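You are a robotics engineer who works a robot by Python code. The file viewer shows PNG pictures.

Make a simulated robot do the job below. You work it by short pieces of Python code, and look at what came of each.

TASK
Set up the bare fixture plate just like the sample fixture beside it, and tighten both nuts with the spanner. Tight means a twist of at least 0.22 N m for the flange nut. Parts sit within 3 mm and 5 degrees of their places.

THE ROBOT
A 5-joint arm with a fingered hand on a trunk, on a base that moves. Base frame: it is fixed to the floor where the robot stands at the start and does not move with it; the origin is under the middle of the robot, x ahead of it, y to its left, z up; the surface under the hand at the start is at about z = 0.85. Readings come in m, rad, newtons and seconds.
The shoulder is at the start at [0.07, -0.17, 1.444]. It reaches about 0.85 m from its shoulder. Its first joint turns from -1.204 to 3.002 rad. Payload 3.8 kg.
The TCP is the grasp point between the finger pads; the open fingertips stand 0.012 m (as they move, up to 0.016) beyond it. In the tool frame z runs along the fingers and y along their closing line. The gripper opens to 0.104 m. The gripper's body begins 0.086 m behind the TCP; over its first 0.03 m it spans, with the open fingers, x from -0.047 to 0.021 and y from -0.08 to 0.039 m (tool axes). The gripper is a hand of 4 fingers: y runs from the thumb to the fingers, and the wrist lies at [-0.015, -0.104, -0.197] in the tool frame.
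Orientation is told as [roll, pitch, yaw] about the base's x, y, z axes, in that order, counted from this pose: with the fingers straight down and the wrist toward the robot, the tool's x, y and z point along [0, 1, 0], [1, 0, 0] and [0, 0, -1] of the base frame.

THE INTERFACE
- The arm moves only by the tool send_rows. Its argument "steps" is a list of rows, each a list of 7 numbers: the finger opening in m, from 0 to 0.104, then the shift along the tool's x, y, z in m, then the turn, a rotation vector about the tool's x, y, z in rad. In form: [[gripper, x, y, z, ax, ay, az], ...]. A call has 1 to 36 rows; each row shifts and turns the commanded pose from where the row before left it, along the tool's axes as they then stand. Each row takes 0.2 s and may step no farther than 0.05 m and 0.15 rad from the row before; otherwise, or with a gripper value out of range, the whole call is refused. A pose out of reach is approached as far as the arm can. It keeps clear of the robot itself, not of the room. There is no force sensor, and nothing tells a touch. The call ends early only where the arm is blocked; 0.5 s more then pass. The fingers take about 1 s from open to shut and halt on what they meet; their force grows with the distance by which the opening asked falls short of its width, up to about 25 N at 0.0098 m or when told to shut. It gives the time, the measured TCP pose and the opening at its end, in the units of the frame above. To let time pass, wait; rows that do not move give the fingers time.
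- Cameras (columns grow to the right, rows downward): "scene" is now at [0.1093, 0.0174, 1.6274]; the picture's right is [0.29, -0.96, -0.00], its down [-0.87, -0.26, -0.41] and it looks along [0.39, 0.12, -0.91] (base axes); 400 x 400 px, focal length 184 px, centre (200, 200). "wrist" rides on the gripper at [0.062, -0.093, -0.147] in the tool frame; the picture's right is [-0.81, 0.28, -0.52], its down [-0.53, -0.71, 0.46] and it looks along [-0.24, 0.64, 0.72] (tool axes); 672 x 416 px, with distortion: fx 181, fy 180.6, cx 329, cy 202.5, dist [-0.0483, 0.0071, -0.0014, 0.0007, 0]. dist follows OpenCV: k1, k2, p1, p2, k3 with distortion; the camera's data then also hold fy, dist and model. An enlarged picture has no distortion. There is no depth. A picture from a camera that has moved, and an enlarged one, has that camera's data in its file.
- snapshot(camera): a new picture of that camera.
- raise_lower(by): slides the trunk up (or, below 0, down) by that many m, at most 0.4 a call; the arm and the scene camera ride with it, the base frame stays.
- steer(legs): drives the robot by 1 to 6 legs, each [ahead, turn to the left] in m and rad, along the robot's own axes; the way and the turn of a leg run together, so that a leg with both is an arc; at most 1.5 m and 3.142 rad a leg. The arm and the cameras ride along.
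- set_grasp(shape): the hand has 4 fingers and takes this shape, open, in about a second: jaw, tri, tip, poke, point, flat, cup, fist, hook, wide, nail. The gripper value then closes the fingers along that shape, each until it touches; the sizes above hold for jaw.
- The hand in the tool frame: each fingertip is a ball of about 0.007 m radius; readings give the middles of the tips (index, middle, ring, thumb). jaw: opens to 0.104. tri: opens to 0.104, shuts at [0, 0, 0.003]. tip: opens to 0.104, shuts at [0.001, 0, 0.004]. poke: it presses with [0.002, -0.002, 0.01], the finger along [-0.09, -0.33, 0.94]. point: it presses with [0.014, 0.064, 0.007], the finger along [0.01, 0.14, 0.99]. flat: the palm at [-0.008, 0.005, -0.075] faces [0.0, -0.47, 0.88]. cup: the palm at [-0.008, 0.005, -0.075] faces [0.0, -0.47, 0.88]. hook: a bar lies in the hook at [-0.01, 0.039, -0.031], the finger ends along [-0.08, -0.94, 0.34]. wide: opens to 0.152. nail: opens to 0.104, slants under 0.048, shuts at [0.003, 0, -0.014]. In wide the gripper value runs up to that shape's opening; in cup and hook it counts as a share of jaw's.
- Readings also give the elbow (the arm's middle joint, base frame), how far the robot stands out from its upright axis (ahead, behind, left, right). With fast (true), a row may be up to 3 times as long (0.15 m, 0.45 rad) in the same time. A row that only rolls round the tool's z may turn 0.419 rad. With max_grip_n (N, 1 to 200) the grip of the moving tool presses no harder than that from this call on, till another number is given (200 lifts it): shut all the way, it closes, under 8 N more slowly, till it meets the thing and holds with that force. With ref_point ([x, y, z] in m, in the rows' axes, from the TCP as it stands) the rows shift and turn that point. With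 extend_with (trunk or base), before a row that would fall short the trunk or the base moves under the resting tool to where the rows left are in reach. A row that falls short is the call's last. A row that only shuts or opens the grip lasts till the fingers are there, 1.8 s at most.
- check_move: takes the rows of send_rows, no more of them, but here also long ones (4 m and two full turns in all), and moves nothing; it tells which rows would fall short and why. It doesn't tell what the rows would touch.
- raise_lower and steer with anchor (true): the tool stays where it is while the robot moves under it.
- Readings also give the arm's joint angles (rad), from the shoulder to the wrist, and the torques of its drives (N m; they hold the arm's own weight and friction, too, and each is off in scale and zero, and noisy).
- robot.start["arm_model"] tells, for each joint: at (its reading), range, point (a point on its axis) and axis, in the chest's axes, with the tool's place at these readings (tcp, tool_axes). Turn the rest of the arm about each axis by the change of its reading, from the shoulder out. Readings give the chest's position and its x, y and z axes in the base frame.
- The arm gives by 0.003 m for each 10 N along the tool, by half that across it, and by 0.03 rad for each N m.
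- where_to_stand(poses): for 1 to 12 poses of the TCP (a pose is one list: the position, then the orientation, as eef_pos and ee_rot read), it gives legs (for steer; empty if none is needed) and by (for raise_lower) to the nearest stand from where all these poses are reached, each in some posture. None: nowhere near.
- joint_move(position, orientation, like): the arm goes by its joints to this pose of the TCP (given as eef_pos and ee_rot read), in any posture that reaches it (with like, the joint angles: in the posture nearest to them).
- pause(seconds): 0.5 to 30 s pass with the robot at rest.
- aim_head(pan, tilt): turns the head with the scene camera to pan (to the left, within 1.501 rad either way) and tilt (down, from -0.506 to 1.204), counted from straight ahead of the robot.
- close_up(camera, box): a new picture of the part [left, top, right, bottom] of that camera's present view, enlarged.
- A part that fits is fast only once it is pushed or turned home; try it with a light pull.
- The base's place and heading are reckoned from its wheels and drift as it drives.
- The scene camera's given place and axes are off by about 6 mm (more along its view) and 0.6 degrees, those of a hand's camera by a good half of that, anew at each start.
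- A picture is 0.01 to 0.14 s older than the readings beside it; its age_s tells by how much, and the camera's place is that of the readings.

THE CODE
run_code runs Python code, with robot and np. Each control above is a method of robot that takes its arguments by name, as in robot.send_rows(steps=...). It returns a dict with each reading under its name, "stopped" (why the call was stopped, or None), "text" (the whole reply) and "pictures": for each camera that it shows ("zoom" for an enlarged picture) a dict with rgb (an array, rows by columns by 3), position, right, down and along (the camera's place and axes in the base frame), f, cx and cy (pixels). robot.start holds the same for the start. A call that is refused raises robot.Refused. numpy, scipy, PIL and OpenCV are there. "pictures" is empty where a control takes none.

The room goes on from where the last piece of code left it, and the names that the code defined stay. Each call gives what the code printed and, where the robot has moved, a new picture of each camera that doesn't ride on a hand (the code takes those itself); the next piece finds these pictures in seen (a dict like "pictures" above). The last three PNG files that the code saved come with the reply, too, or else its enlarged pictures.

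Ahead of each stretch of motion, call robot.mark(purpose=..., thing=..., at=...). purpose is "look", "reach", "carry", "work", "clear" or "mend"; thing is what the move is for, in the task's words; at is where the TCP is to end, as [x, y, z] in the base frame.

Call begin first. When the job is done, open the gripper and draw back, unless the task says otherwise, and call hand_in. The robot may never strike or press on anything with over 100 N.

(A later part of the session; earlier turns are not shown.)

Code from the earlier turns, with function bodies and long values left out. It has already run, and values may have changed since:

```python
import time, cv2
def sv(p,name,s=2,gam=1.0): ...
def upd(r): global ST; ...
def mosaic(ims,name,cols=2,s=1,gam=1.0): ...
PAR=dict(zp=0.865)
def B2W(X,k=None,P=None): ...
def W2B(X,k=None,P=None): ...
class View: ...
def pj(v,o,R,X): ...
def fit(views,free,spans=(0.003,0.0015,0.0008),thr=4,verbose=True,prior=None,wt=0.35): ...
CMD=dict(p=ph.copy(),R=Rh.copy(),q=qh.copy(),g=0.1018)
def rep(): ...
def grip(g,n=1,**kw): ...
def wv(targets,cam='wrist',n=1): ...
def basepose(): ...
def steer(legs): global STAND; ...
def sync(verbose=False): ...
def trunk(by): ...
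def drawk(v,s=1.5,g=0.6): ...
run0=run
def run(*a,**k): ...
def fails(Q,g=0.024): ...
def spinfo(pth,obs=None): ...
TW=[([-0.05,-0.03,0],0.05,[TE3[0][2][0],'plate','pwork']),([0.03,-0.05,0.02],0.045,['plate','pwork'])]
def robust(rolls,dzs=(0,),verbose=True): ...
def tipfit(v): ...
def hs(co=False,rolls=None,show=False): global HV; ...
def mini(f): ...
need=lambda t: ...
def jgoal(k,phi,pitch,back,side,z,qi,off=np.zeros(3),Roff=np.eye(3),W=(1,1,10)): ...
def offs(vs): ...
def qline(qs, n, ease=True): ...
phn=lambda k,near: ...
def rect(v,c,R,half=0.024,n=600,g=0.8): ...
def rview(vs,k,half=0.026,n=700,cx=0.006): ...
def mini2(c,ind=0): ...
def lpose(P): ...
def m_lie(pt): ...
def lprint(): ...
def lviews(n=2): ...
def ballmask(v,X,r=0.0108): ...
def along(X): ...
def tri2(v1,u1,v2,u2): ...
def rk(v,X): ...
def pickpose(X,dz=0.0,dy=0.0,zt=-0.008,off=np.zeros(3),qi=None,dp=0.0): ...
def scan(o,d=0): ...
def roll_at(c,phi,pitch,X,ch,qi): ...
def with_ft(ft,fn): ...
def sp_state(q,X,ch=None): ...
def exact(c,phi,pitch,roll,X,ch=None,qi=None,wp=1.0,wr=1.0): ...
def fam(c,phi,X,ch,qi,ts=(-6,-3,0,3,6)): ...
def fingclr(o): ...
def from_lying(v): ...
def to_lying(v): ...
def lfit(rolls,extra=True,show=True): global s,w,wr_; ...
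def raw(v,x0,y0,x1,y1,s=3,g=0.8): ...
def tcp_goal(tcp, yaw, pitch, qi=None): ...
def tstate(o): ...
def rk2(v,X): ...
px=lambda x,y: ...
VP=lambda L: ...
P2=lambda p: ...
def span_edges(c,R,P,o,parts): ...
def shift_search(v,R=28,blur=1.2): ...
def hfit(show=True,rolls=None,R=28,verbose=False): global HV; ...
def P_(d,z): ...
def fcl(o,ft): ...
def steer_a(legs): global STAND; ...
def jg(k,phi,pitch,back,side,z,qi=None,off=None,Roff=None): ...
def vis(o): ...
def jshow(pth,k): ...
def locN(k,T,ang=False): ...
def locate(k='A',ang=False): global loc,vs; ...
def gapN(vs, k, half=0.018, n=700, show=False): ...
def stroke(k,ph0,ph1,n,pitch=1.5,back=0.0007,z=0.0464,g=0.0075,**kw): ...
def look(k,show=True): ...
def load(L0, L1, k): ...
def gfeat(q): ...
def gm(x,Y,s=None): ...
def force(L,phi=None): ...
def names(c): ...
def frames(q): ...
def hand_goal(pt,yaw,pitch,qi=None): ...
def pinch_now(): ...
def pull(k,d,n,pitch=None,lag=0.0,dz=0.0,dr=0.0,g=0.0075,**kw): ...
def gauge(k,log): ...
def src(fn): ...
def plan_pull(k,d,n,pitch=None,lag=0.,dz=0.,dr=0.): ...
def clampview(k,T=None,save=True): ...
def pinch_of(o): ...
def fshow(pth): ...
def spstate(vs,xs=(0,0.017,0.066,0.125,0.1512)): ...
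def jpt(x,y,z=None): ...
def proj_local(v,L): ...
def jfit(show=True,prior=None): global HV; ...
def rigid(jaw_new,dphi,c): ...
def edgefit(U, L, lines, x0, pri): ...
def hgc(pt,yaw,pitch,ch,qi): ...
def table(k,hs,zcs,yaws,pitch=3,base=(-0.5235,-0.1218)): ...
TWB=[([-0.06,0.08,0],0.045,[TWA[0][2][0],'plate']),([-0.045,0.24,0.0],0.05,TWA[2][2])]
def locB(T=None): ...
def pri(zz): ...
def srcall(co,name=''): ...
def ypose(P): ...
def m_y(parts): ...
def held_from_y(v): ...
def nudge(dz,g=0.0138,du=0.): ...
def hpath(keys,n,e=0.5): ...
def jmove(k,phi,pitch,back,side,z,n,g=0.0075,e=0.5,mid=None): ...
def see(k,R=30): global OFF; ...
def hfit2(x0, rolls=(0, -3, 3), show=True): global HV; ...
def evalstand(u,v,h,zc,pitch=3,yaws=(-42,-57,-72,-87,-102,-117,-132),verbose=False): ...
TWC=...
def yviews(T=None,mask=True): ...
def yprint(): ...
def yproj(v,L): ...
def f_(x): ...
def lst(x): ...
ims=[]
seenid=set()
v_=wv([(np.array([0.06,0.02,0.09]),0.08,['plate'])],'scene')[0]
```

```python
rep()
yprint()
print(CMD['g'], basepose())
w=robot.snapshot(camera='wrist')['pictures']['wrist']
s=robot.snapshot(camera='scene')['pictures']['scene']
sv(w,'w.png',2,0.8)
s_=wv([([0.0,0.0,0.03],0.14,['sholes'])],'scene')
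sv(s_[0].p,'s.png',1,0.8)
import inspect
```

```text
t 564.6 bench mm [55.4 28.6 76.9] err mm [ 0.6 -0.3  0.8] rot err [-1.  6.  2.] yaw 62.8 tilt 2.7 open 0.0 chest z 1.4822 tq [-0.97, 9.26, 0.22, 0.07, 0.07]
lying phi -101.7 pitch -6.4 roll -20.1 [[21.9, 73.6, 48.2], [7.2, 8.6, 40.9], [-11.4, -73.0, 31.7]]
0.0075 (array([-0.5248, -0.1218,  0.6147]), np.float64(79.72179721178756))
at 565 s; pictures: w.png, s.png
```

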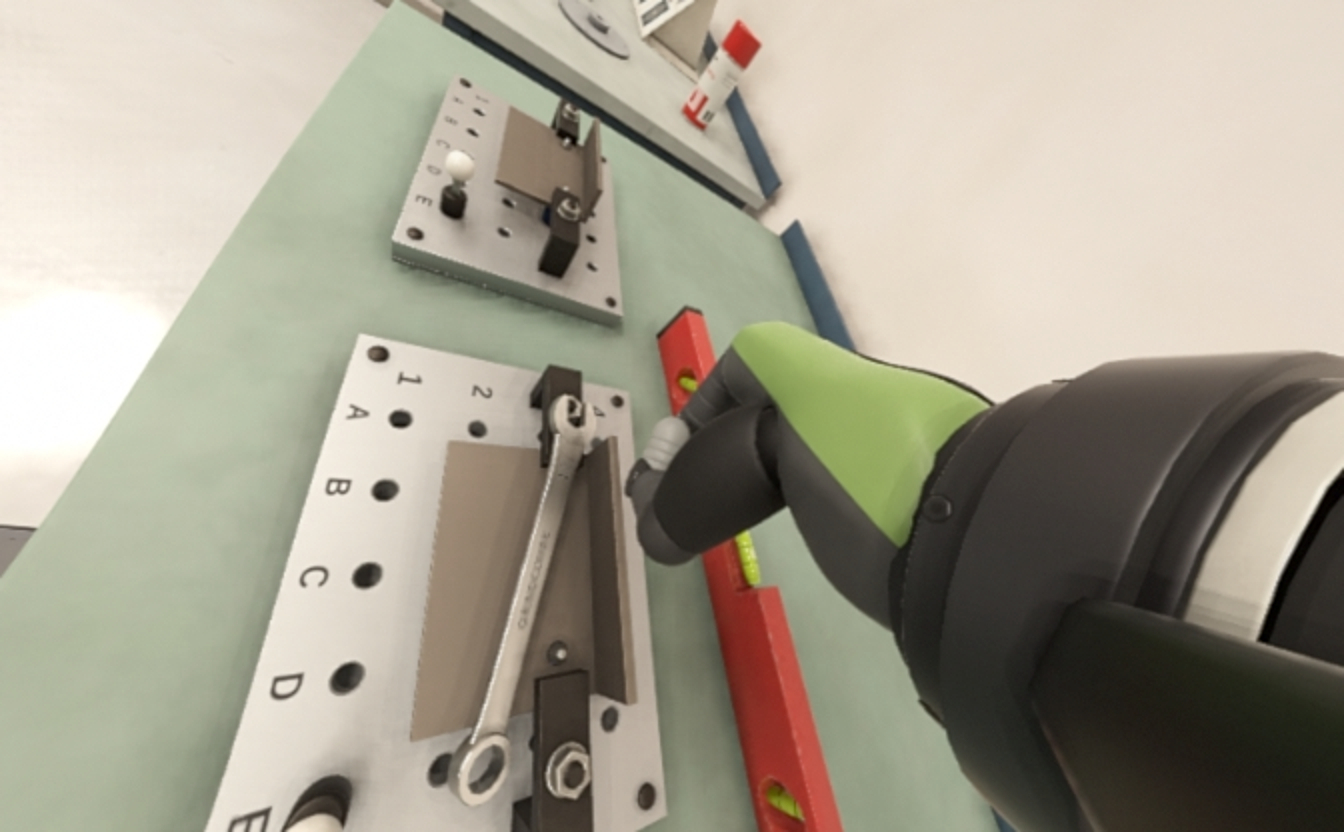

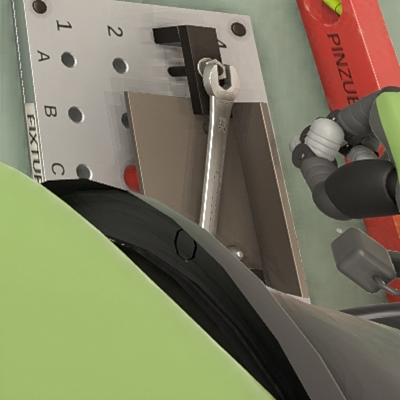

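```python
vs=wv([([0.02,0.078,0.048],0.025,['sholes']),([-0.011,-0.073,0.033],0.025,['sholes'])],'wrist')
ss=wv([([0.02,0.076,0.048],0.028,['sholes'])],'scene')
mosaic([vs[0].p,vs[1].p,ss[0].p],'m.png',2,1,0.8)
for f in [hpath,hand_goal]:
    src(f)
```

```text
hpath : 0 ('PchipInterpolator',) import_na:scipy.interpolate import_fr:PchipInterpolator =>PchipInterpolator; pop_top tstate CMD 'p' binary_su CMD 'R' binary_su build_lis call1 1 binary_su =>a0; np array|self np r_ pinch_now call0 a0 0 binary_su a0 1 binary_su build_tup binary_su build_lis keys get_iter k swap build_lis swap get_iter for_iter:to L2 =>k; np r_ k 0 binary_su k 1 binary_su k 2 binary_su build_tup binary_su list_appe jump_back:to L1 end_for pop_top swap =>k; (+) call1 =>K; np r_ 0 np cumsum|self np linalg norm|self np diff|self K build_lis (1, 1, 1, 0.0008, 0.0008) list_exte (*) 0 ('axis',) call2 1 ('axis',) call2 call1 build_tup binary_su =>d; PchipInterpolator d, d -1 binary_su (/) K call2 =>f; np linspace|self 0 1 n 1 (+) call3 1 None binary_sl =>t; 1 e (-) t (*) e 3 t (*) t (*) 2 t 3 (**) (*) (-) (*) (+) =>t; CMD 'q' binary_su =>q; build_lis =>pth; f t call1 get_iter for_iter:to L4 =>x; hand_goal x None 3 binary_sl x 3 binary_su x 4 binary_su q call4 =>o, o; 2 binary_su =>q, pth; append|self o call1 pop_top jump_back:to L3 end_for pop_top pth return_va swap pop_top swap =>k; reraise
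hand_goal : np array|self qi pop_jump_:to L1 CMD 'q' binary_su jump_forw:to L2 qi float call2 =>q; chest call0 =>ch; rz PAR 'sa%d' STAND (%) binary_su unary_neg call1 =>Rs; Rs ch build_tup <code object st at 0x7fa47d1670f0, file "code404", line 4> make_func set_funct:closure =>st; least_squares pitch pt st yaw build_tup <code object <lambda> at 0x7fa47d1f6a60, file "code404", line 6> make_func set_funct:closure q 1e-10 1e-10 ('xtol', 'ftol') call4 x =>q; build_lis fkw q ch call2 list_exte q list_appe return_va
at 565 s; pictures: m.png
```

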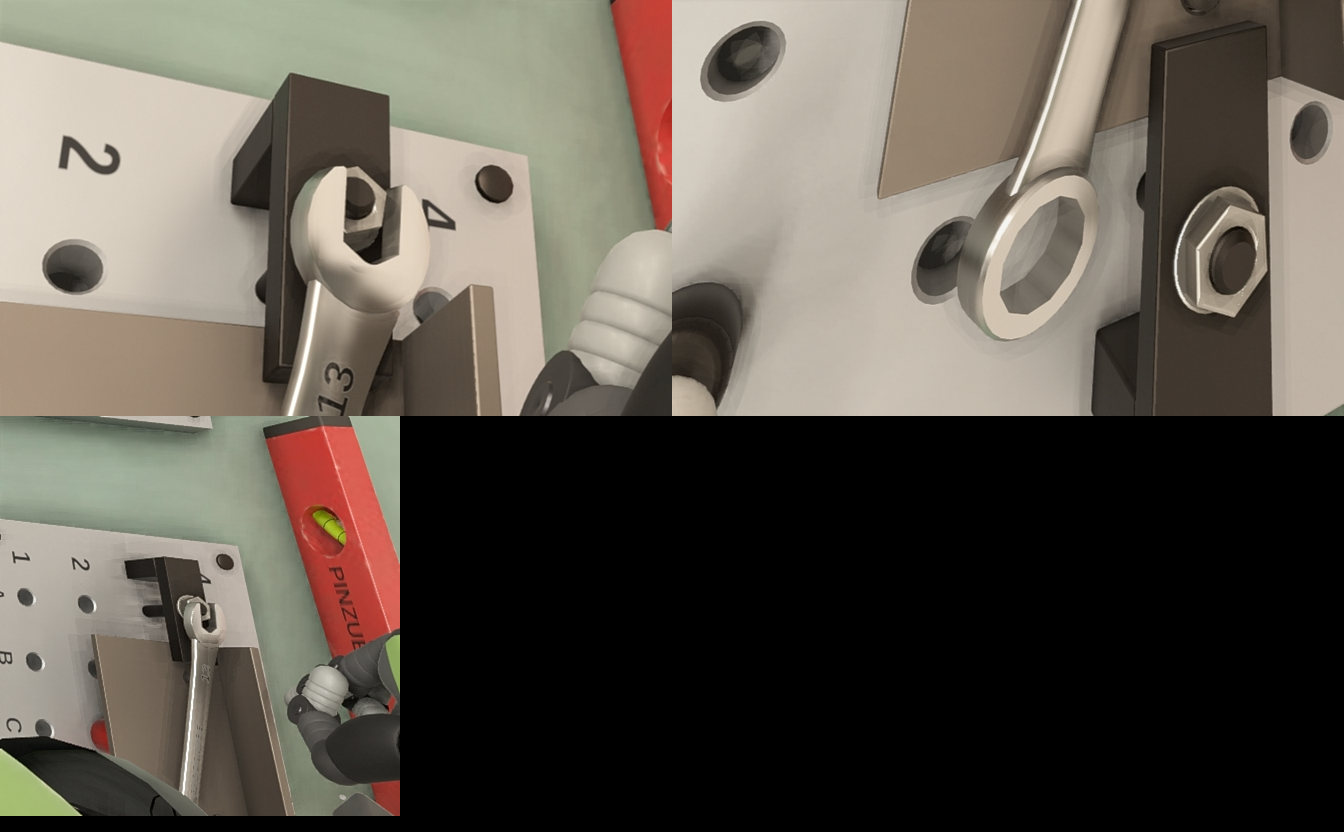

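```python
TIPC=np.array([0.0025,0.0007,0.003])
def tip_of(o): return W2B(o[0]+o[1]@TIPC)
def tipkey(pt,yaw,pitch):
    pt=np.array(pt,float); x=pt+[0,0,0.0175]; q=None
    for i in range(3):
        o=hand_goal(x,yaw,pitch,q); q=o[2]
        x=x+(pt-tip_of(o))
    return (x,yaw,pitch)
for yaw in (-80,-90,-100,-110):
    for pitch in (0,3):
        k=tipkey((-0.0114,-0.073,0.05),yaw,pitch)
        o=hand_goal(*k)
        print(yaw,pitch,(k[0]*1e3).round(1),tstate(o)[1].round(1),o[2].round(2),fails([o[2]],0.0075))
for yaw in (-100,-110):
    k=tipkey((-0.035,-0.082,0.038),yaw,3)
    o=hand_goal(*k)
    print(yaw,(k[0]*1e3).round(1),tstate(o)[1].round(1),o[2].round(2),fails([o[2]],0.0075))
    o=hand_goal(np.array([-0.0065,-0.0055,0.040]),yaw,-4)
    print('  pinch',yaw,tstate(o)[1].round(1),o[2].round(2),fails([o[2]],0.0075))
print((np.array(ST['fingertips'])*1e3).round(1))
```

```text
-80 0 [-10.2 -72.3  67.5] [-80.    0.   -6.5] [-1.01  0.99  1.79 -0.82  2.07] ([0], '0.123 m and 0.908 rad')
-80 3 [-10.9 -71.5  67.4] [-80.    3.   -4.9] [-0.97  0.96  1.81 -0.91  1.99] ([0], '0.123 m and 0.908 rad')
-90 0 [-11.  -72.5  67.5] [-90.   -0.   -3.6] [-0.95  0.93  1.82 -0.99  2.13] ([0], '0.124 m and 1.065 rad')
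-90 3 [-11.5 -71.6  67.5] [-90.    3.   -2.1] [-0.91  0.89  1.82 -1.07  2.06] ([0], '0.124 m and 1.065 rad')
-100 0 [-11.8 -72.4  67.5] [-100.     0.    -0.5] [-0.87  0.86  1.83 -1.16  2.18] ([0], '0.123 m and 1.222 rad')
-100 3 [-12.1 -71.4  67.4] [-100.     3.     0.8] [-0.83  0.83  1.82 -1.23  2.11] ([0], '0.123 m and 1.222 rad')
-110 0 [-12.6 -72.   67.5] [-110.     0.     2.5] [-0.79  0.79  1.82 -1.33  2.23] ([0], '0.123 m and 1.396 rad')
-110 3 [-12.6 -71.   67.4] [-110.     3.     3.7] [-0.75  0.77  1.81 -1.39  2.16] ([0], '0.123 m and 1.396 rad')
-100 [-34.8 -80.6  55.5] [-100.     3.    -2.2] [-0.85  0.78  1.83 -1.2   2.09] ([0], '0.145 m and 1.222 rad')
  pinch -100 [-100.    -4.    -2.8] [-0.63  0.73  1.68 -1.12  2.01] ([0], '0.072 m and 1.047 rad')
-110 [-35.4 -80.4  55.4] [-110.     3.     0.6] [-0.77  0.73  1.82 -1.35  2.16] ([0], '0.145 m and 1.396 rad')
  pinch -110 [-110.    -4.    -1.5] [-0.57  0.69  1.67 -1.26  2.1 ] ([0], '0.08 m and 1.292 rad')
[[  2.5   0.7   3.1]
 [ -8.9  -3.1 -41.8]
 [-24.7  -6.5 -52.2]
 [ 13.1   1.7 -36.6]]
at 565 s; pictures: scene
```

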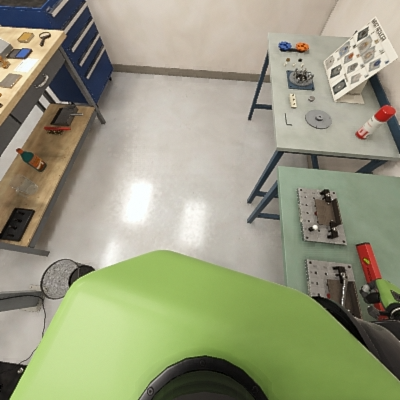

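```python
k3=tipkey((-0.0114,-0.073,0.050),-100,3)
p=hpath([(np.array([0.033,0.0,0.097]),-48,3),(np.array([-0.004,-0.058,0.088]),-90,3),k3],14)
for o in p: print((tip_of(o)*1e3).round(1),tstate(o)[1].round(1),o[2].round(2))
f=fails([o[2] for o in p],0.0075);print(f)
if not f[0]:
    robot.mark(purpose='mend',thing='spanner: draw it off the first nut by its ring',at=B2W(np.array([-0.0114,-0.073,0.053])).tolist())
    run(p,0.0075)
    w=robot.snapshot(camera='wrist')['pictures']['wrist']
    sv(w,'w.png',2,0.8)
```

```text
[50.  25.4 74.5] [-30.4   3.   -1.6] [-0.89  1.16  1.56 -0.25  1.41]
[46.  18.7 76.4] [-34.6   3.   -3. ] [-0.92  1.18  1.6  -0.32  1.5 ]
[41.2 10.9 78.2] [-39.6   3.   -4.2] [-0.96  1.21  1.64 -0.4   1.61]
[35.8  2.3 79.4] [-45.3   3.   -5. ] [-0.99  1.22  1.69 -0.49  1.71]
[30.  -6.8 79.5] [-51.6   3.   -5.1] [-1.01  1.21  1.73 -0.58  1.81]
[ 23.6 -16.8  79. ] [-58.7   3.   -4.6] [-1.01  1.19  1.77 -0.68  1.89]
[ 17. -27.  78.] [-66.2   3.   -3.6] [-1.01  1.15  1.81 -0.8   1.96]
[ 10.5 -37.1  76.4] [-73.6   3.   -2.4] [-0.99  1.09  1.84 -0.91  2.01]
[  4.7 -46.4  74.5] [-80.5   3.   -1.2] [-0.96  1.03  1.87 -1.01  2.05]
[ -0.3 -54.6  72.3] [-86.5   3.   -0.2] [-0.93  0.98  1.88 -1.1   2.08]
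[ -4.2 -61.2  69.5] [-91.3   3.    0.6] [-0.91  0.94  1.88 -1.16  2.11]
[ -7.3 -66.3  63.3] [-95.1   3.    0.8] [-0.88  0.9   1.87 -1.2   2.11]
[ -9.7 -70.2  55.9] [-97.9   3.    0.8] [-0.85  0.86  1.84 -1.22  2.11]
[-11.4 -73.   50. ] [-100.     3.     0.8] [-0.83  0.83  1.82 -1.23  2.11]
([], '')
t 567.9 bench mm [-12.4 -75.9  54.1] err mm [ 0.1 -0.8  1. ] rot err [-0.  3. -1.] yaw -10.1 tilt 3.0 open 0.0 chest z 1.4827 tq [-4.16, 7.87, 2.04, -0.27, 0.11]
at 568 s; pictures: scene, w.png
```

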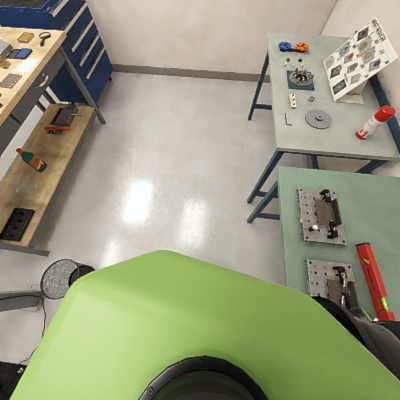

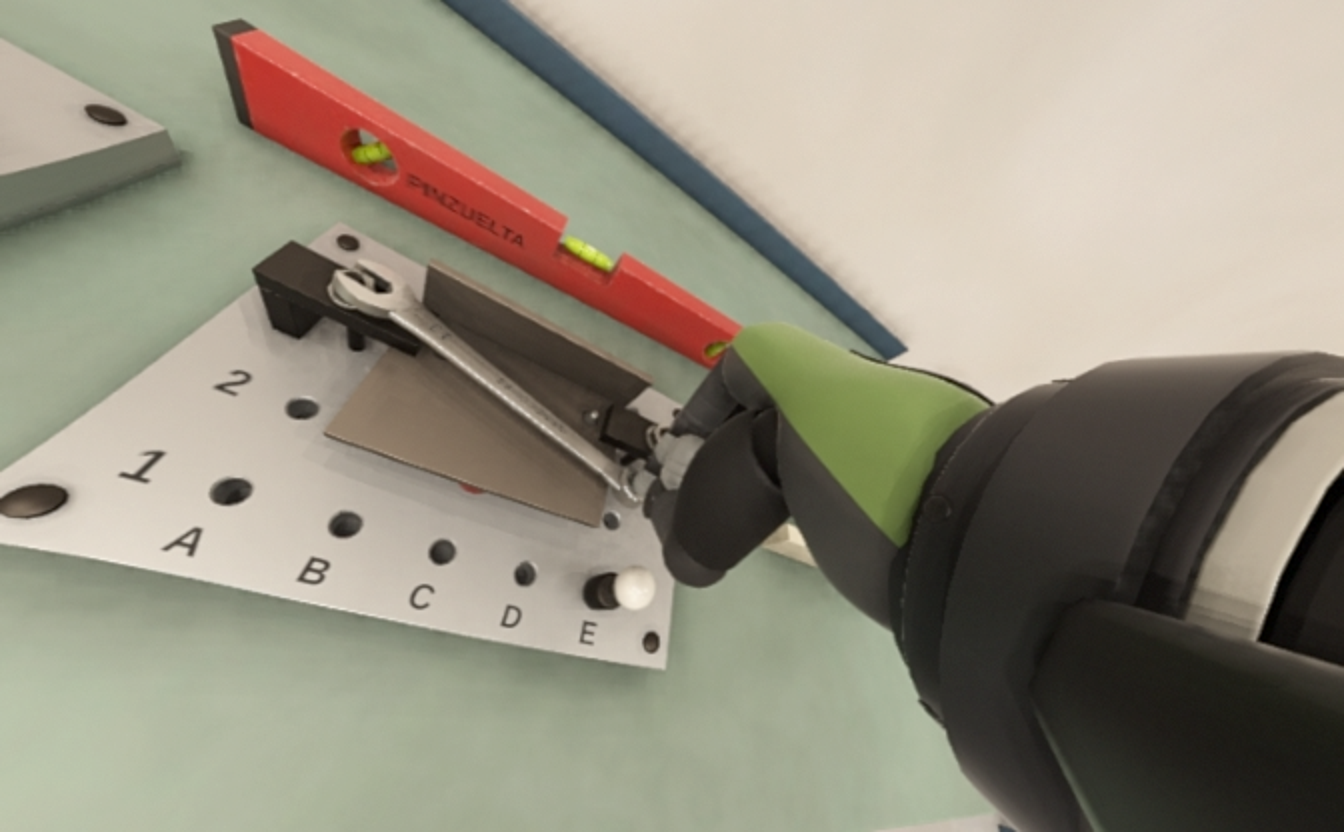

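```python
print((np.array(ST['fingertips'])*1e3).round(1))
print(TWC); print(TWB); print(TW)
vs=yviews(TWC,True)
mosaic([drawk(v,1) for v in vs],'m.png',2,1)
p_,R_=vs[0].toolb(PAR)
print('tip',((p_+R_@np.array(ST['fingertips'][0]))*1e3).round(1))
```

```text
[[  2.    0.    2.7]
 [ -8.8  -4.2 -46.8]
 [-24.6  -6.6 -56.4]
 [  5.7  -3.1 -40.6]]
[([-0.05, 0.05, 0], 0.05, [<function m_wholes.<locals>.<lambda> at 0x7fa47cf37100>, 'plate', 'pwork']), ([-0.05, -0.04, 0], 0.045, [<function m_wholes.<locals>.<lambda> at 0x7fa47cf37100>, 'plate', 'pwork']), ([0.05, 0.09, 0], 0.04, [<function m_wholes.<locals>.<lambda> at 0x7fa47cf37100>, 'plate'])]
[([-0.06, 0.08, 0], 0.045, [<function m_wholes.<locals>.<lambda> at 0x7fa47cf37100>, 'plate']), ([-0.045, 0.24, 0.0], 0.05, ['splate', <function m_swh.<locals>.<lambda> at 0x7fa47cd31bc0>])]
[([-0.05, -0.03, 0], 0.05, [<function m_wholes.<locals>.<lambda> at 0x7fa47cf937e0>, 'plate', 'pwork']), ([0.03, -0.05, 0.02], 0.045, ['plate', 'pwork'])]
views [(92, 0.46), (19, 0.64), (7, 0.35)]

tip [-13.8 -72.9  50.9]
at 568 s; pictures: m.png
```

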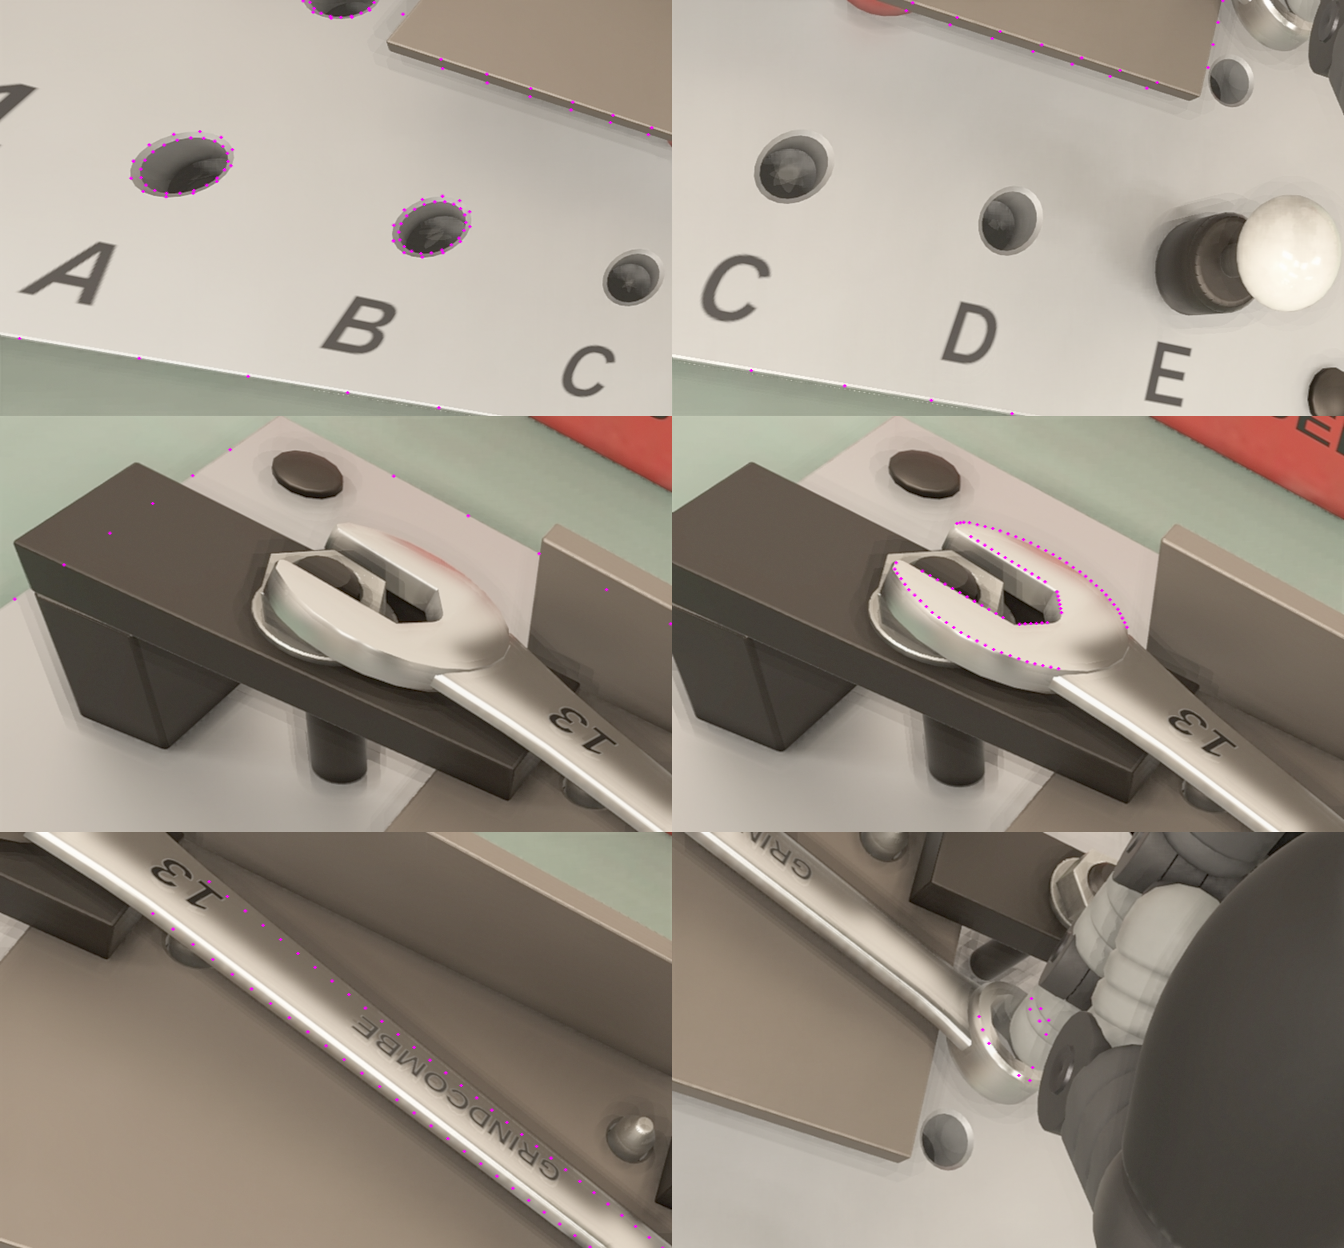

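```python
TOF=np.array([-0.0024,0.0001,0.0009])
def tipgo(pts,n,e=0.5):
    p=hpath([tipkey(np.array(k[0])-TOF,k[1],k[2]) for k in pts],n,e)
    f=fails([o[2] for o in p],0.0075)
    assert not f[0],f
    run(p,0.0075)
def tiplook(refit=False):
    vs=yviews(TWC,True)
    if refit:
        fit([vs[-3],vs[-1]],dict(yu=0.004,yv=0.004,yz=0.003,ya=0.05,yp=0.05,yr=0.1),(0.003,0.002,0.001,0.0005),thr=2); yprint()
    mosaic([drawk(v,1) for v in vs[-3:]]+[vs[-1].p],'m.png',2,1)
    p_,R_=vs[0].toolb(PAR)
    print('tip',((p_+R_@np.array(ST['fingertips'][0]))*1e3).round(1),(np.array(ST['fingertips'][0])*1e3).round(1))
    return vs
tipgo([((-0.0097,-0.074,0.041),-100,3)],3)
vs=tiplook()
```

```text
t 569.0 bench mm [ -8.7 -76.7  44. ] err mm [-0.3 -0.4  0.8] rot err [-2. -0.  1.] yaw -9.9 tilt 3.1 open 0.0 chest z 1.4827 tq [-3.93, 8.28, 2.06, -0.42, 0.1]
views [(95, 0.56), (21, 0.7), (5, 0.36)]

tip [ -9.3 -73.8  40.4] [ 2.6 -0.6  3.1]
at 569 s; pictures: scene, m.png
```

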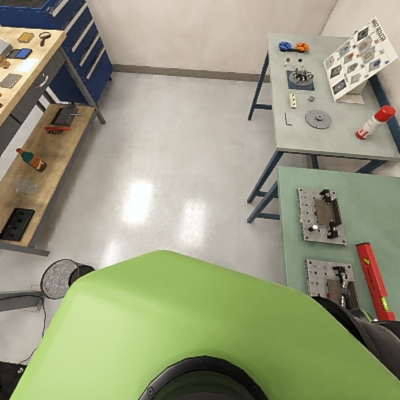

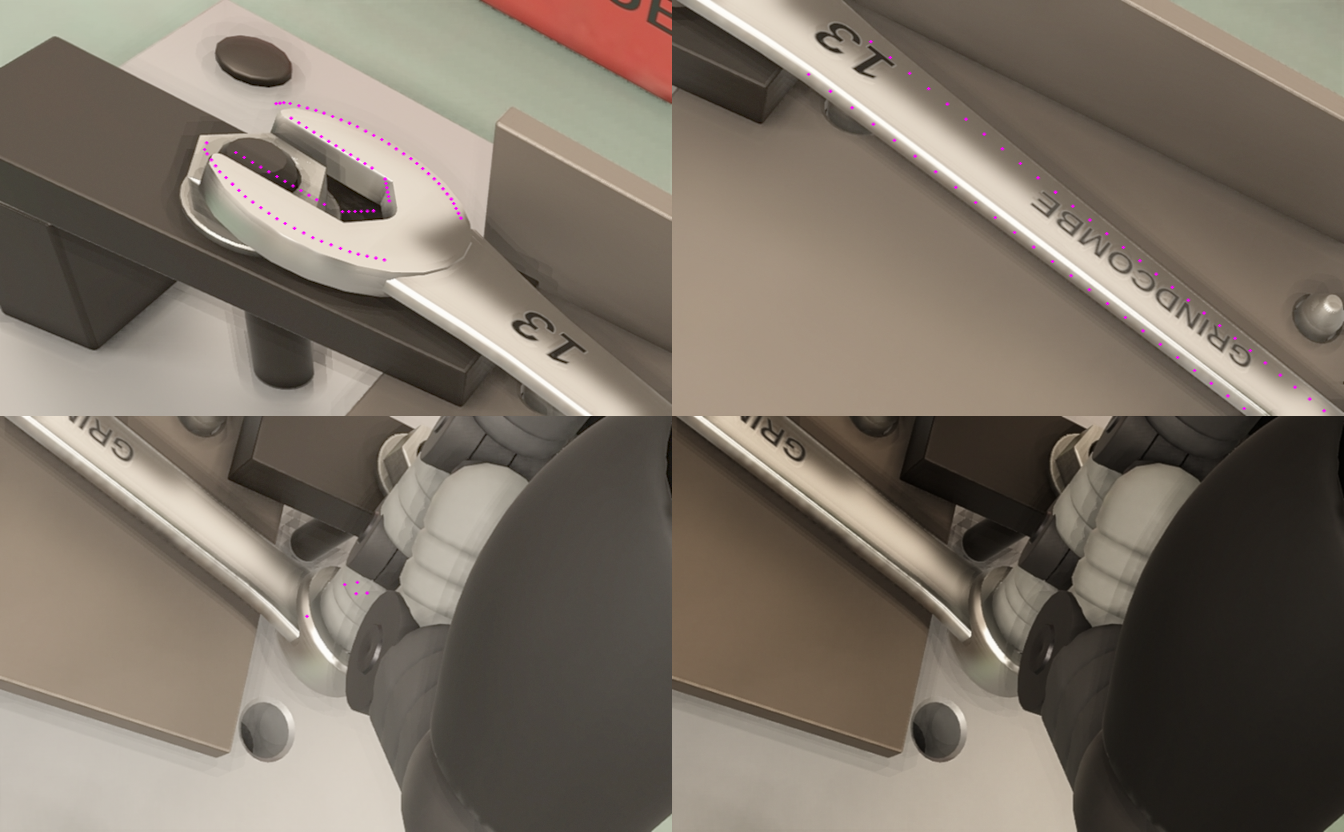

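```python
fit([vs[-3],vs[-2]],dict(yu=0.004,yv=0.004,yz=0.003,ya=0.03,yp=0.03,yr=0.1),(0.003,0.002,0.001,0.0005),thr=2); yprint()
mosaic([drawk(v,1) for v in vs[-3:]]+[vs[-1].p],'m.png',2,1)
```

```text
views [(93, 0.42), (30, 0.89)]
yu=20.59(0.47)  yv=71.86(0.28)  yz=49.00(0.60)  ya=-1780.82(3.30)  yp=-109.48(4.40)  yr=-280.32(5.39)
lying phi -102.0 pitch -6.3 roll -16.1 [[20.6, 71.9, 49.0], [5.7, 6.9, 41.8], [-13.0, -74.7, 32.7]]
at 569 s; pictures: m.png
```

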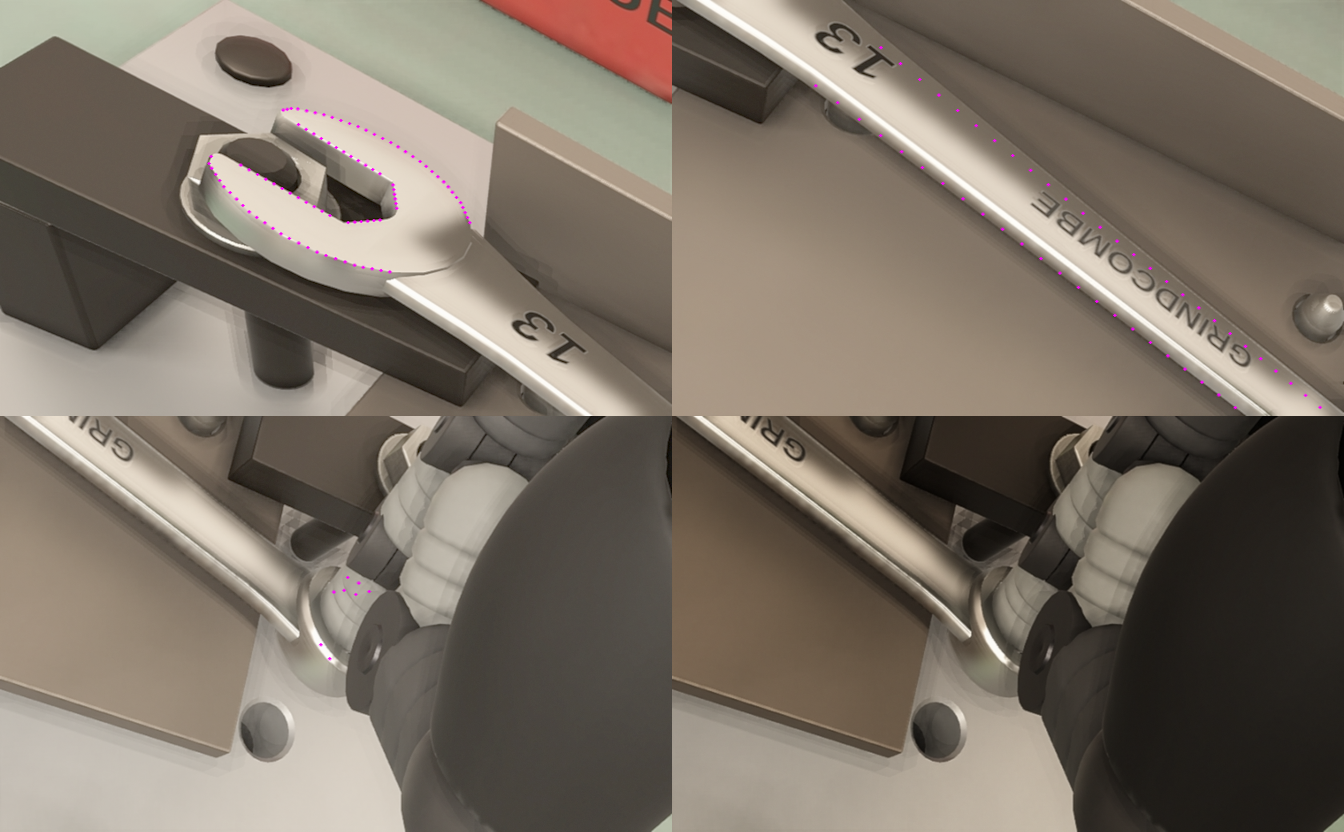

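```python
tipgo([((-0.0135,-0.0865,0.0390),-101,3)],5,0.7)
PAR['yu']-=0.0025;PAR['yv']-=0.011;PAR['yz']=0.044;PAR['yr']=0.0;PAR['yp']=np.radians(-4.8)
vs=tiplook()
```

```text
t 571.0 bench mm [-11.3 -89.9  42.9] err mm [ 0.9 -1.1  1.6] rot err [-4. -2. -0.] yaw -11.0 tilt 3.3 open 0.0 chest z 1.4827 tq [-3.58, 6.92, 2.03, -0.33, 0.04]
views [(94, 0.5), (19, 0.82), (4, 0.31)]

tip [-13.7 -87.   38.5] [ 1.8 -0.9  2.5]
at 571 s; pictures: scene, m.png
```

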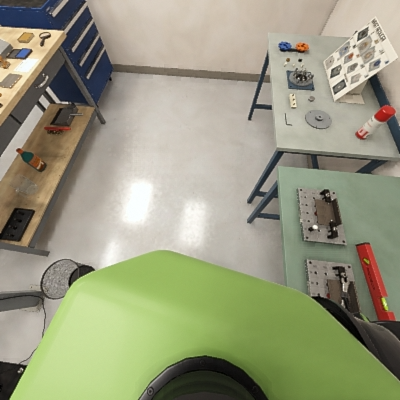

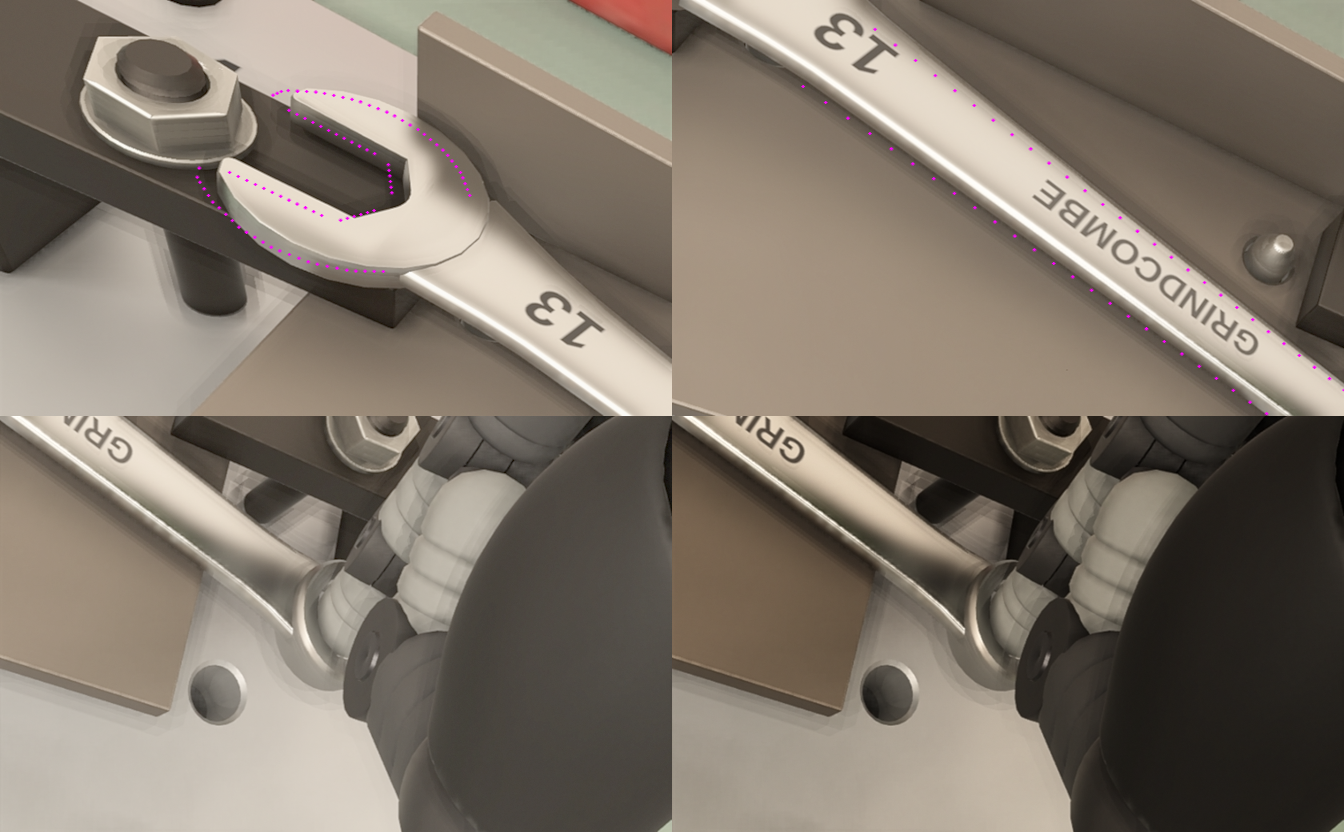

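```python
PAR['yv']-=0.002;PAR['yu']+=0.001
fit([vs[-3],vs[-2]],dict(yu=0.004,yv=0.004,yz=0.003,ya=0.03,yp=0.03,yr=0.1),(0.003,0.002,0.001,0.0005),thr=2); yprint()
fit([vs[-3],vs[-2]],dict(yu=0.004,yv=0.004,yz=0.003,ya=0.03,yp=0.03,yr=0.1),(0.001,0.0005),thr=2); yprint()
mosaic([drawk(v,1) for v in vs[-3:]]+[vs[-1].p],'m.png',2,1)
src(fingclr)
```

```text
views [(93, 0.35), (43, 1.14)]
yu=18.95(0.37)  yv=58.90(0.21)  yz=45.38(0.47)  ya=-1788.37(3.08)  yp=-86.09(4.44)  yr=-24.22(6.56)
lying phi -102.5 pitch -4.9 roll -1.4 [[18.9, 58.9, 45.4], [4.5, -6.3, 39.6], [-13.7, -88.2, 32.4]]
views [(93, 0.36), (45, 1.1)]
yu=18.89(0.37)  yv=58.87(0.21)  yz=45.46(0.47)  ya=-1787.37(3.12)  yp=-87.37(4.48)  yr=-25.82(6.59)
lying phi -102.4 pitch -5.0 roll -1.5 [[18.9, 58.9, 45.5], [4.5, -6.3, 39.6], [-13.6, -88.2, 32.3]]
fingclr : finger_sph call0 unpack_se =>C, r; W2B o 0 binary_su C, o 1 binary_su T (@) (+) call1 =>P; lpose PAR call1 unpack_se =>c, R; P, c (-) R (@) =>L; np minimum|self boxd L build_lis (0.0, -0.0075, -0.0022) list_exte build_lis (0.15, 0.0075, 0.0022) list_exte call3 boxd L build_lis (-0.012, -0.0148, -0.0027) list_exte build_lis (0.017, 0.0148, 0.0027) list_exte call3 call2 r (-) =>dsp; np array|self clr P OBF 2 binary_su build_lis call2 r (-) min|self call0 clr P OBF 3 binary_su build_lis call2 r (-) min|self call0 clr P OBF None 2 binary_sl OBF 4 5 binary_sl (+) call2 r (-) min|self call0 dsp min|self call0 build_lis call1 1000.0 (*) return_va
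at 571 s; pictures: m.png
```

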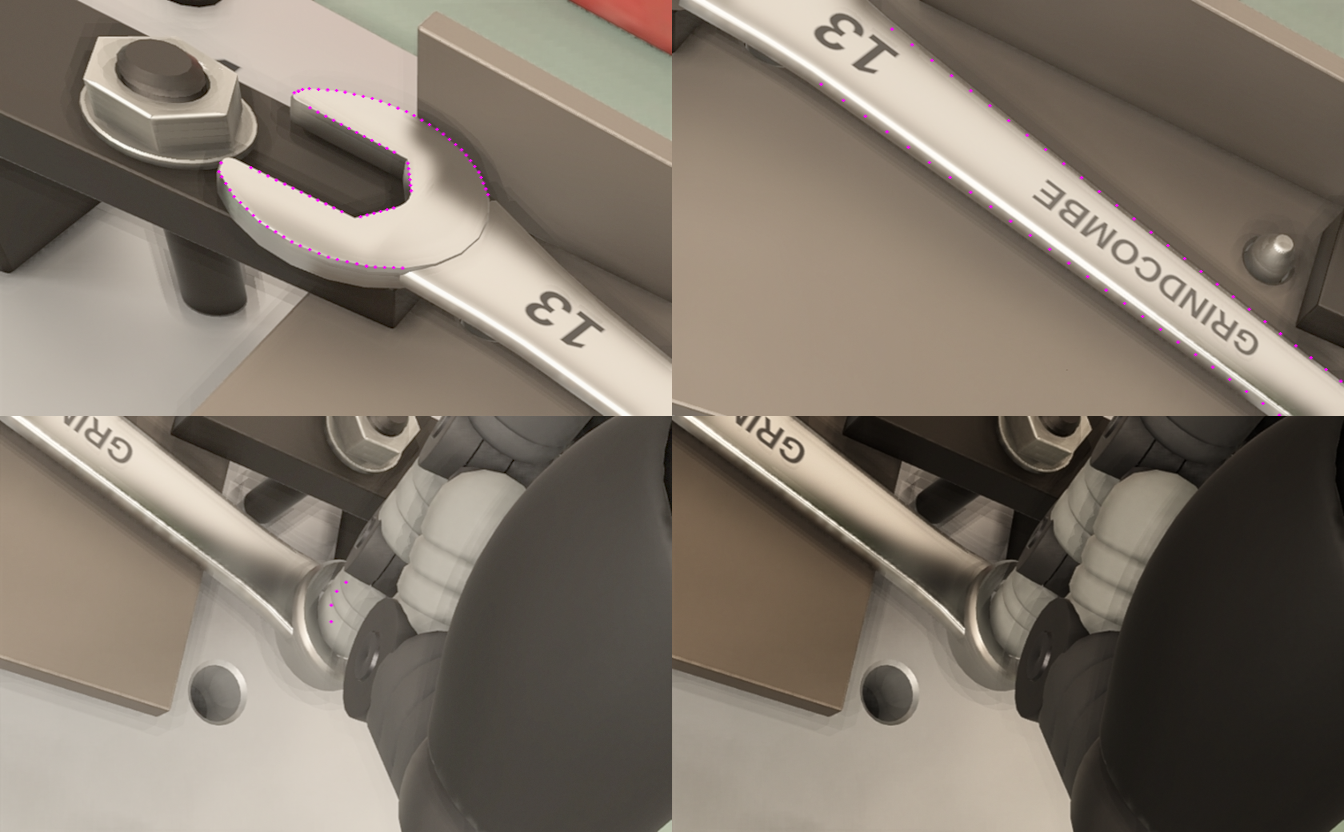

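```python
tipgo([((-0.0135,-0.0862,0.0402),-101,3),((-0.021,-0.0852,0.0404),-103,3)],4,0.5)
PAR['ya']-=np.radians(2.5);PAR['yz']-=0.0015;PAR['yp']+=np.radians(0.7)
vs=yviews(TWC,True)
def yfit(vs,sp=(0.003,0.002,0.001,0.0005)):
    fit([vs[-3],vs[-2]],dict(yu=0.004,yv=0.004,yz=0.003,ya=0.03,yp=0.03,yr=0.1),sp,thr=2); yprint()
    mosaic([drawk(v,1) for v in vs[-3:]]+[vs[-1].p],'m.png',2,1)
    p_,R_=vs[0].toolb(PAR)
    print('tip',((p_+R_@np.array(ST['fingertips'][0]))*1e3).round(1),(np.array(ST['fingertips'][0])*1e3).round(1))
yfit(vs)
```

```text
t 572.1 bench mm [-20.9 -87.4  43.1] err mm [-1.1  0.   0.4] rot err [-6. -0. -0.] yaw -13.0 tilt 3.3 open 0.0 chest z 1.4827 tq [-3.33, 6.95, 2.35, -0.42, 0.04]
views [(92, 0.41), (20, 0.58), (4, 0.38)]

views [(93, 0.42), (53, 2.0)]
yu=20.06(0.44)  yv=58.78(0.21)  yz=45.14(0.53)  ya=-1835.00(3.36)  yp=-92.90(4.67)  yr=-30.99(7.15)
lying phi -105.1 pitch -5.3 roll -1.8 [[20.1, 58.8, 45.1], [2.5, -5.6, 38.9], [-19.5, -86.5, 31.1]]
tip [-20.2 -84.7  39.3] [ 2.9 -0.5  3.2]
at 572 s; pictures: scene, m.png
```

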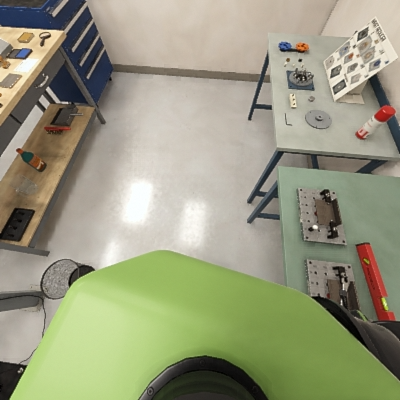

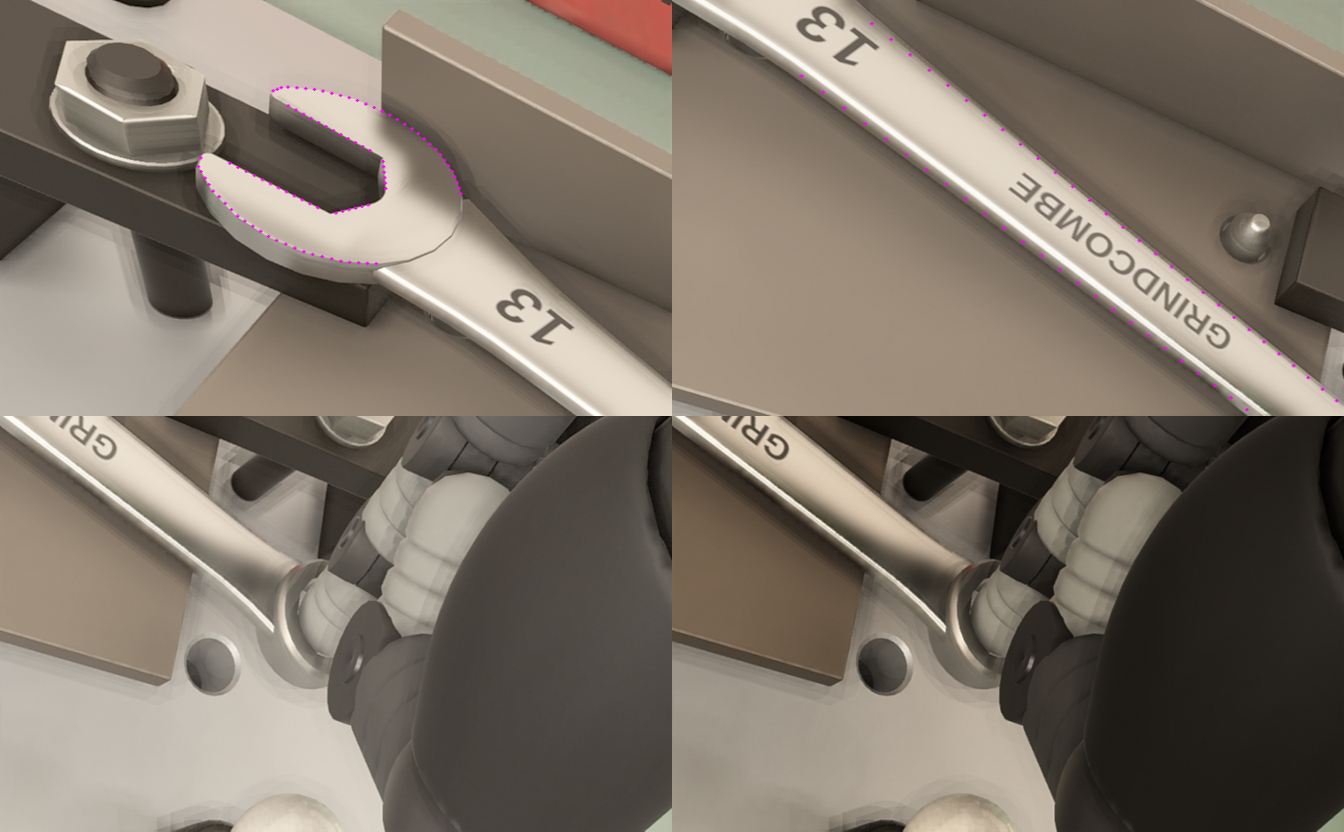

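```python
tipgo([((-0.0375,-0.0805,0.0409),-109,3)],6,0.5)
PAR['ya']-=np.radians(7);PAR['yu']+=0.0015;PAR['yv']-=0.0003
vs=yviews(TWC,True)
yfit(vs)
```

```text
t 573.6 bench mm [-35.2 -83.   42.9] err mm [ 1.3 -0.4 -0.2] rot err [0. 3. 1.] yaw -18.9 tilt 3.0 open 0.0 chest z 1.4827 tq [-3.47, 6.82, 2.14, -0.38, 0.11]
views [(100, 0.46), (28, 0.55), (4, 0.42)]

views [(93, 0.3), (51, 2.07)]
yu=21.00(0.43)  yv=57.50(0.15)  yz=45.11(0.49)  ya=-1964.49(3.20)  yp=-81.13(4.38)  yr=-36.16(6.60)
lying phi -112.6 pitch -4.6 roll -2.1 [[21.0, 57.5, 45.1], [-4.7, -4.1, 39.7], [-37.0, -81.6, 32.9]]
tip [-35.2 -80.7  39.9] [2.2 1.2 2.8]
at 574 s; pictures: scene, m.png
```

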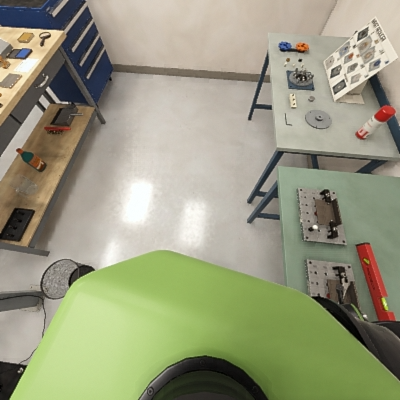

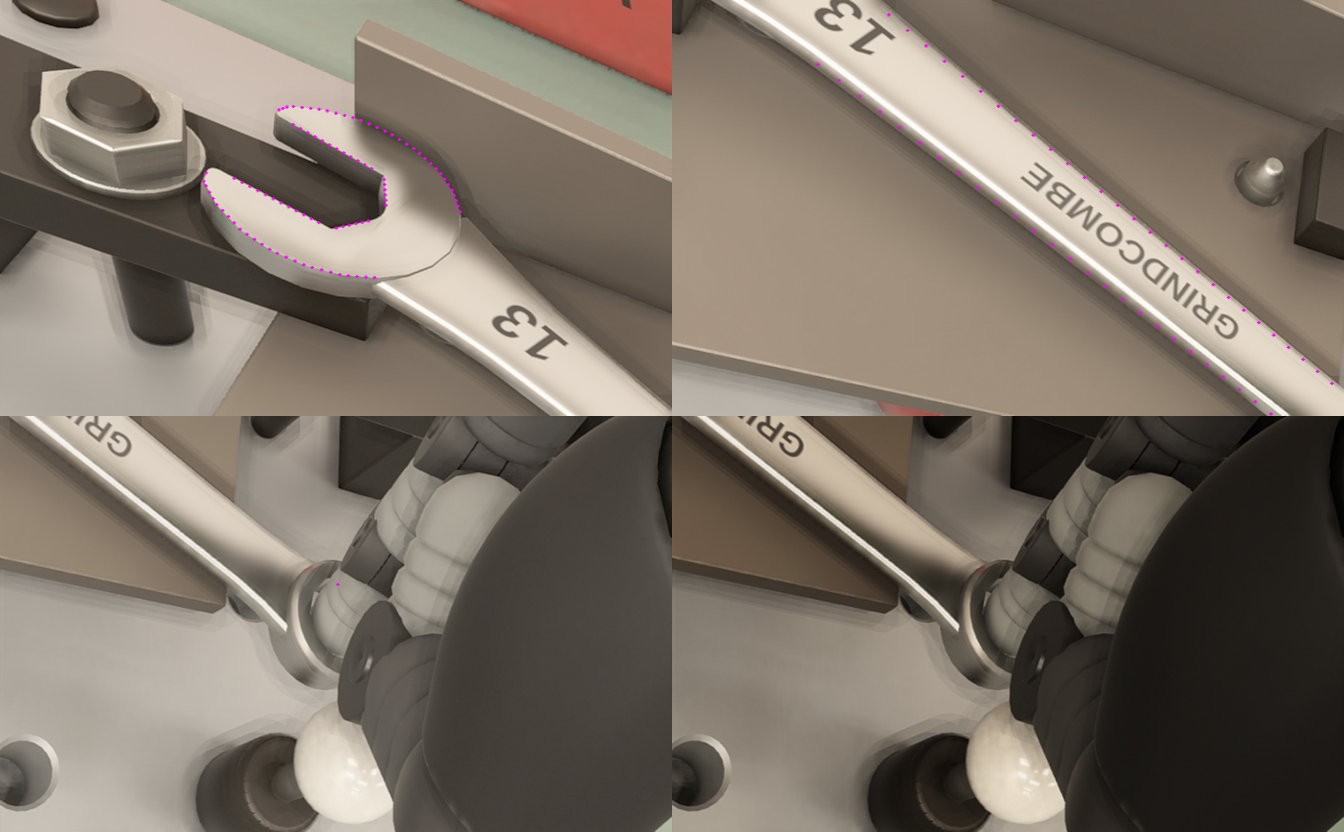

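```python
robot.mark(purpose='mend',thing='spanner: let go of the ring and pinch the handle',at=B2W(np.array([-0.005,-0.004,0.030])).tolist())
tipgo([((-0.0368,-0.0805,0.050),-109,3),((-0.031,-0.068,0.076),-110,2)],5,0.5)
vs=yviews(TWC,True)
yfit(vs)
fit([vs[-3],vs[-1]],dict(yu=0.004,yv=0.004,yz=0.003,ya=0.03,yp=0.03,yr=0.1),(0.002,0.001,0.0005),thr=2); yprint()
mosaic([drawk(v,1) for v in vs[-3:]]+[vs[-1].p],'m.png',2,1)
```

```text
t 575.0 bench mm [-30.6 -69.9  78.9] err mm [-0.4  0.1  0.7] rot err [-2.  5.  1.] yaw -19.9 tilt 4.3 open 0.0 chest z 1.4827 tq [-3.86, 7.83, 2.72, -0.53, 0.12]
views [(115, 0.44), (33, 0.47), (8, 1.1)]

views [(93, 0.39), (57, 0.92)]
yu=21.04(0.52)  yv=57.74(0.12)  yz=45.28(0.70)  ya=-1962.03(3.08)  yp=-85.91(4.88)  yr=-39.97(8.41)
lying phi -112.4 pitch -4.9 roll -2.3 [[21.0, 57.7, 45.3], [-4.5, -3.9, 39.5], [-36.6, -81.4, 32.3]]
tip [-30.2 -68.1  75.1] [2.2 1.2 2.8]
views [(92, 0.43), (22, 0.38)]
yu=22.19(0.23)  yv=57.99(0.06)  yz=43.75(0.32)  ya=-1960.27(2.29)  yp=-93.48(3.65)  yr=-25.10(5.31)
lying phi -112.3 pitch -5.4 roll -1.4 [[22.2, 58.0, 43.7], [-3.2, -3.7, 37.5], [-35.1, -81.2, 29.6]]
at 575 s; pictures: scene, m.png
```

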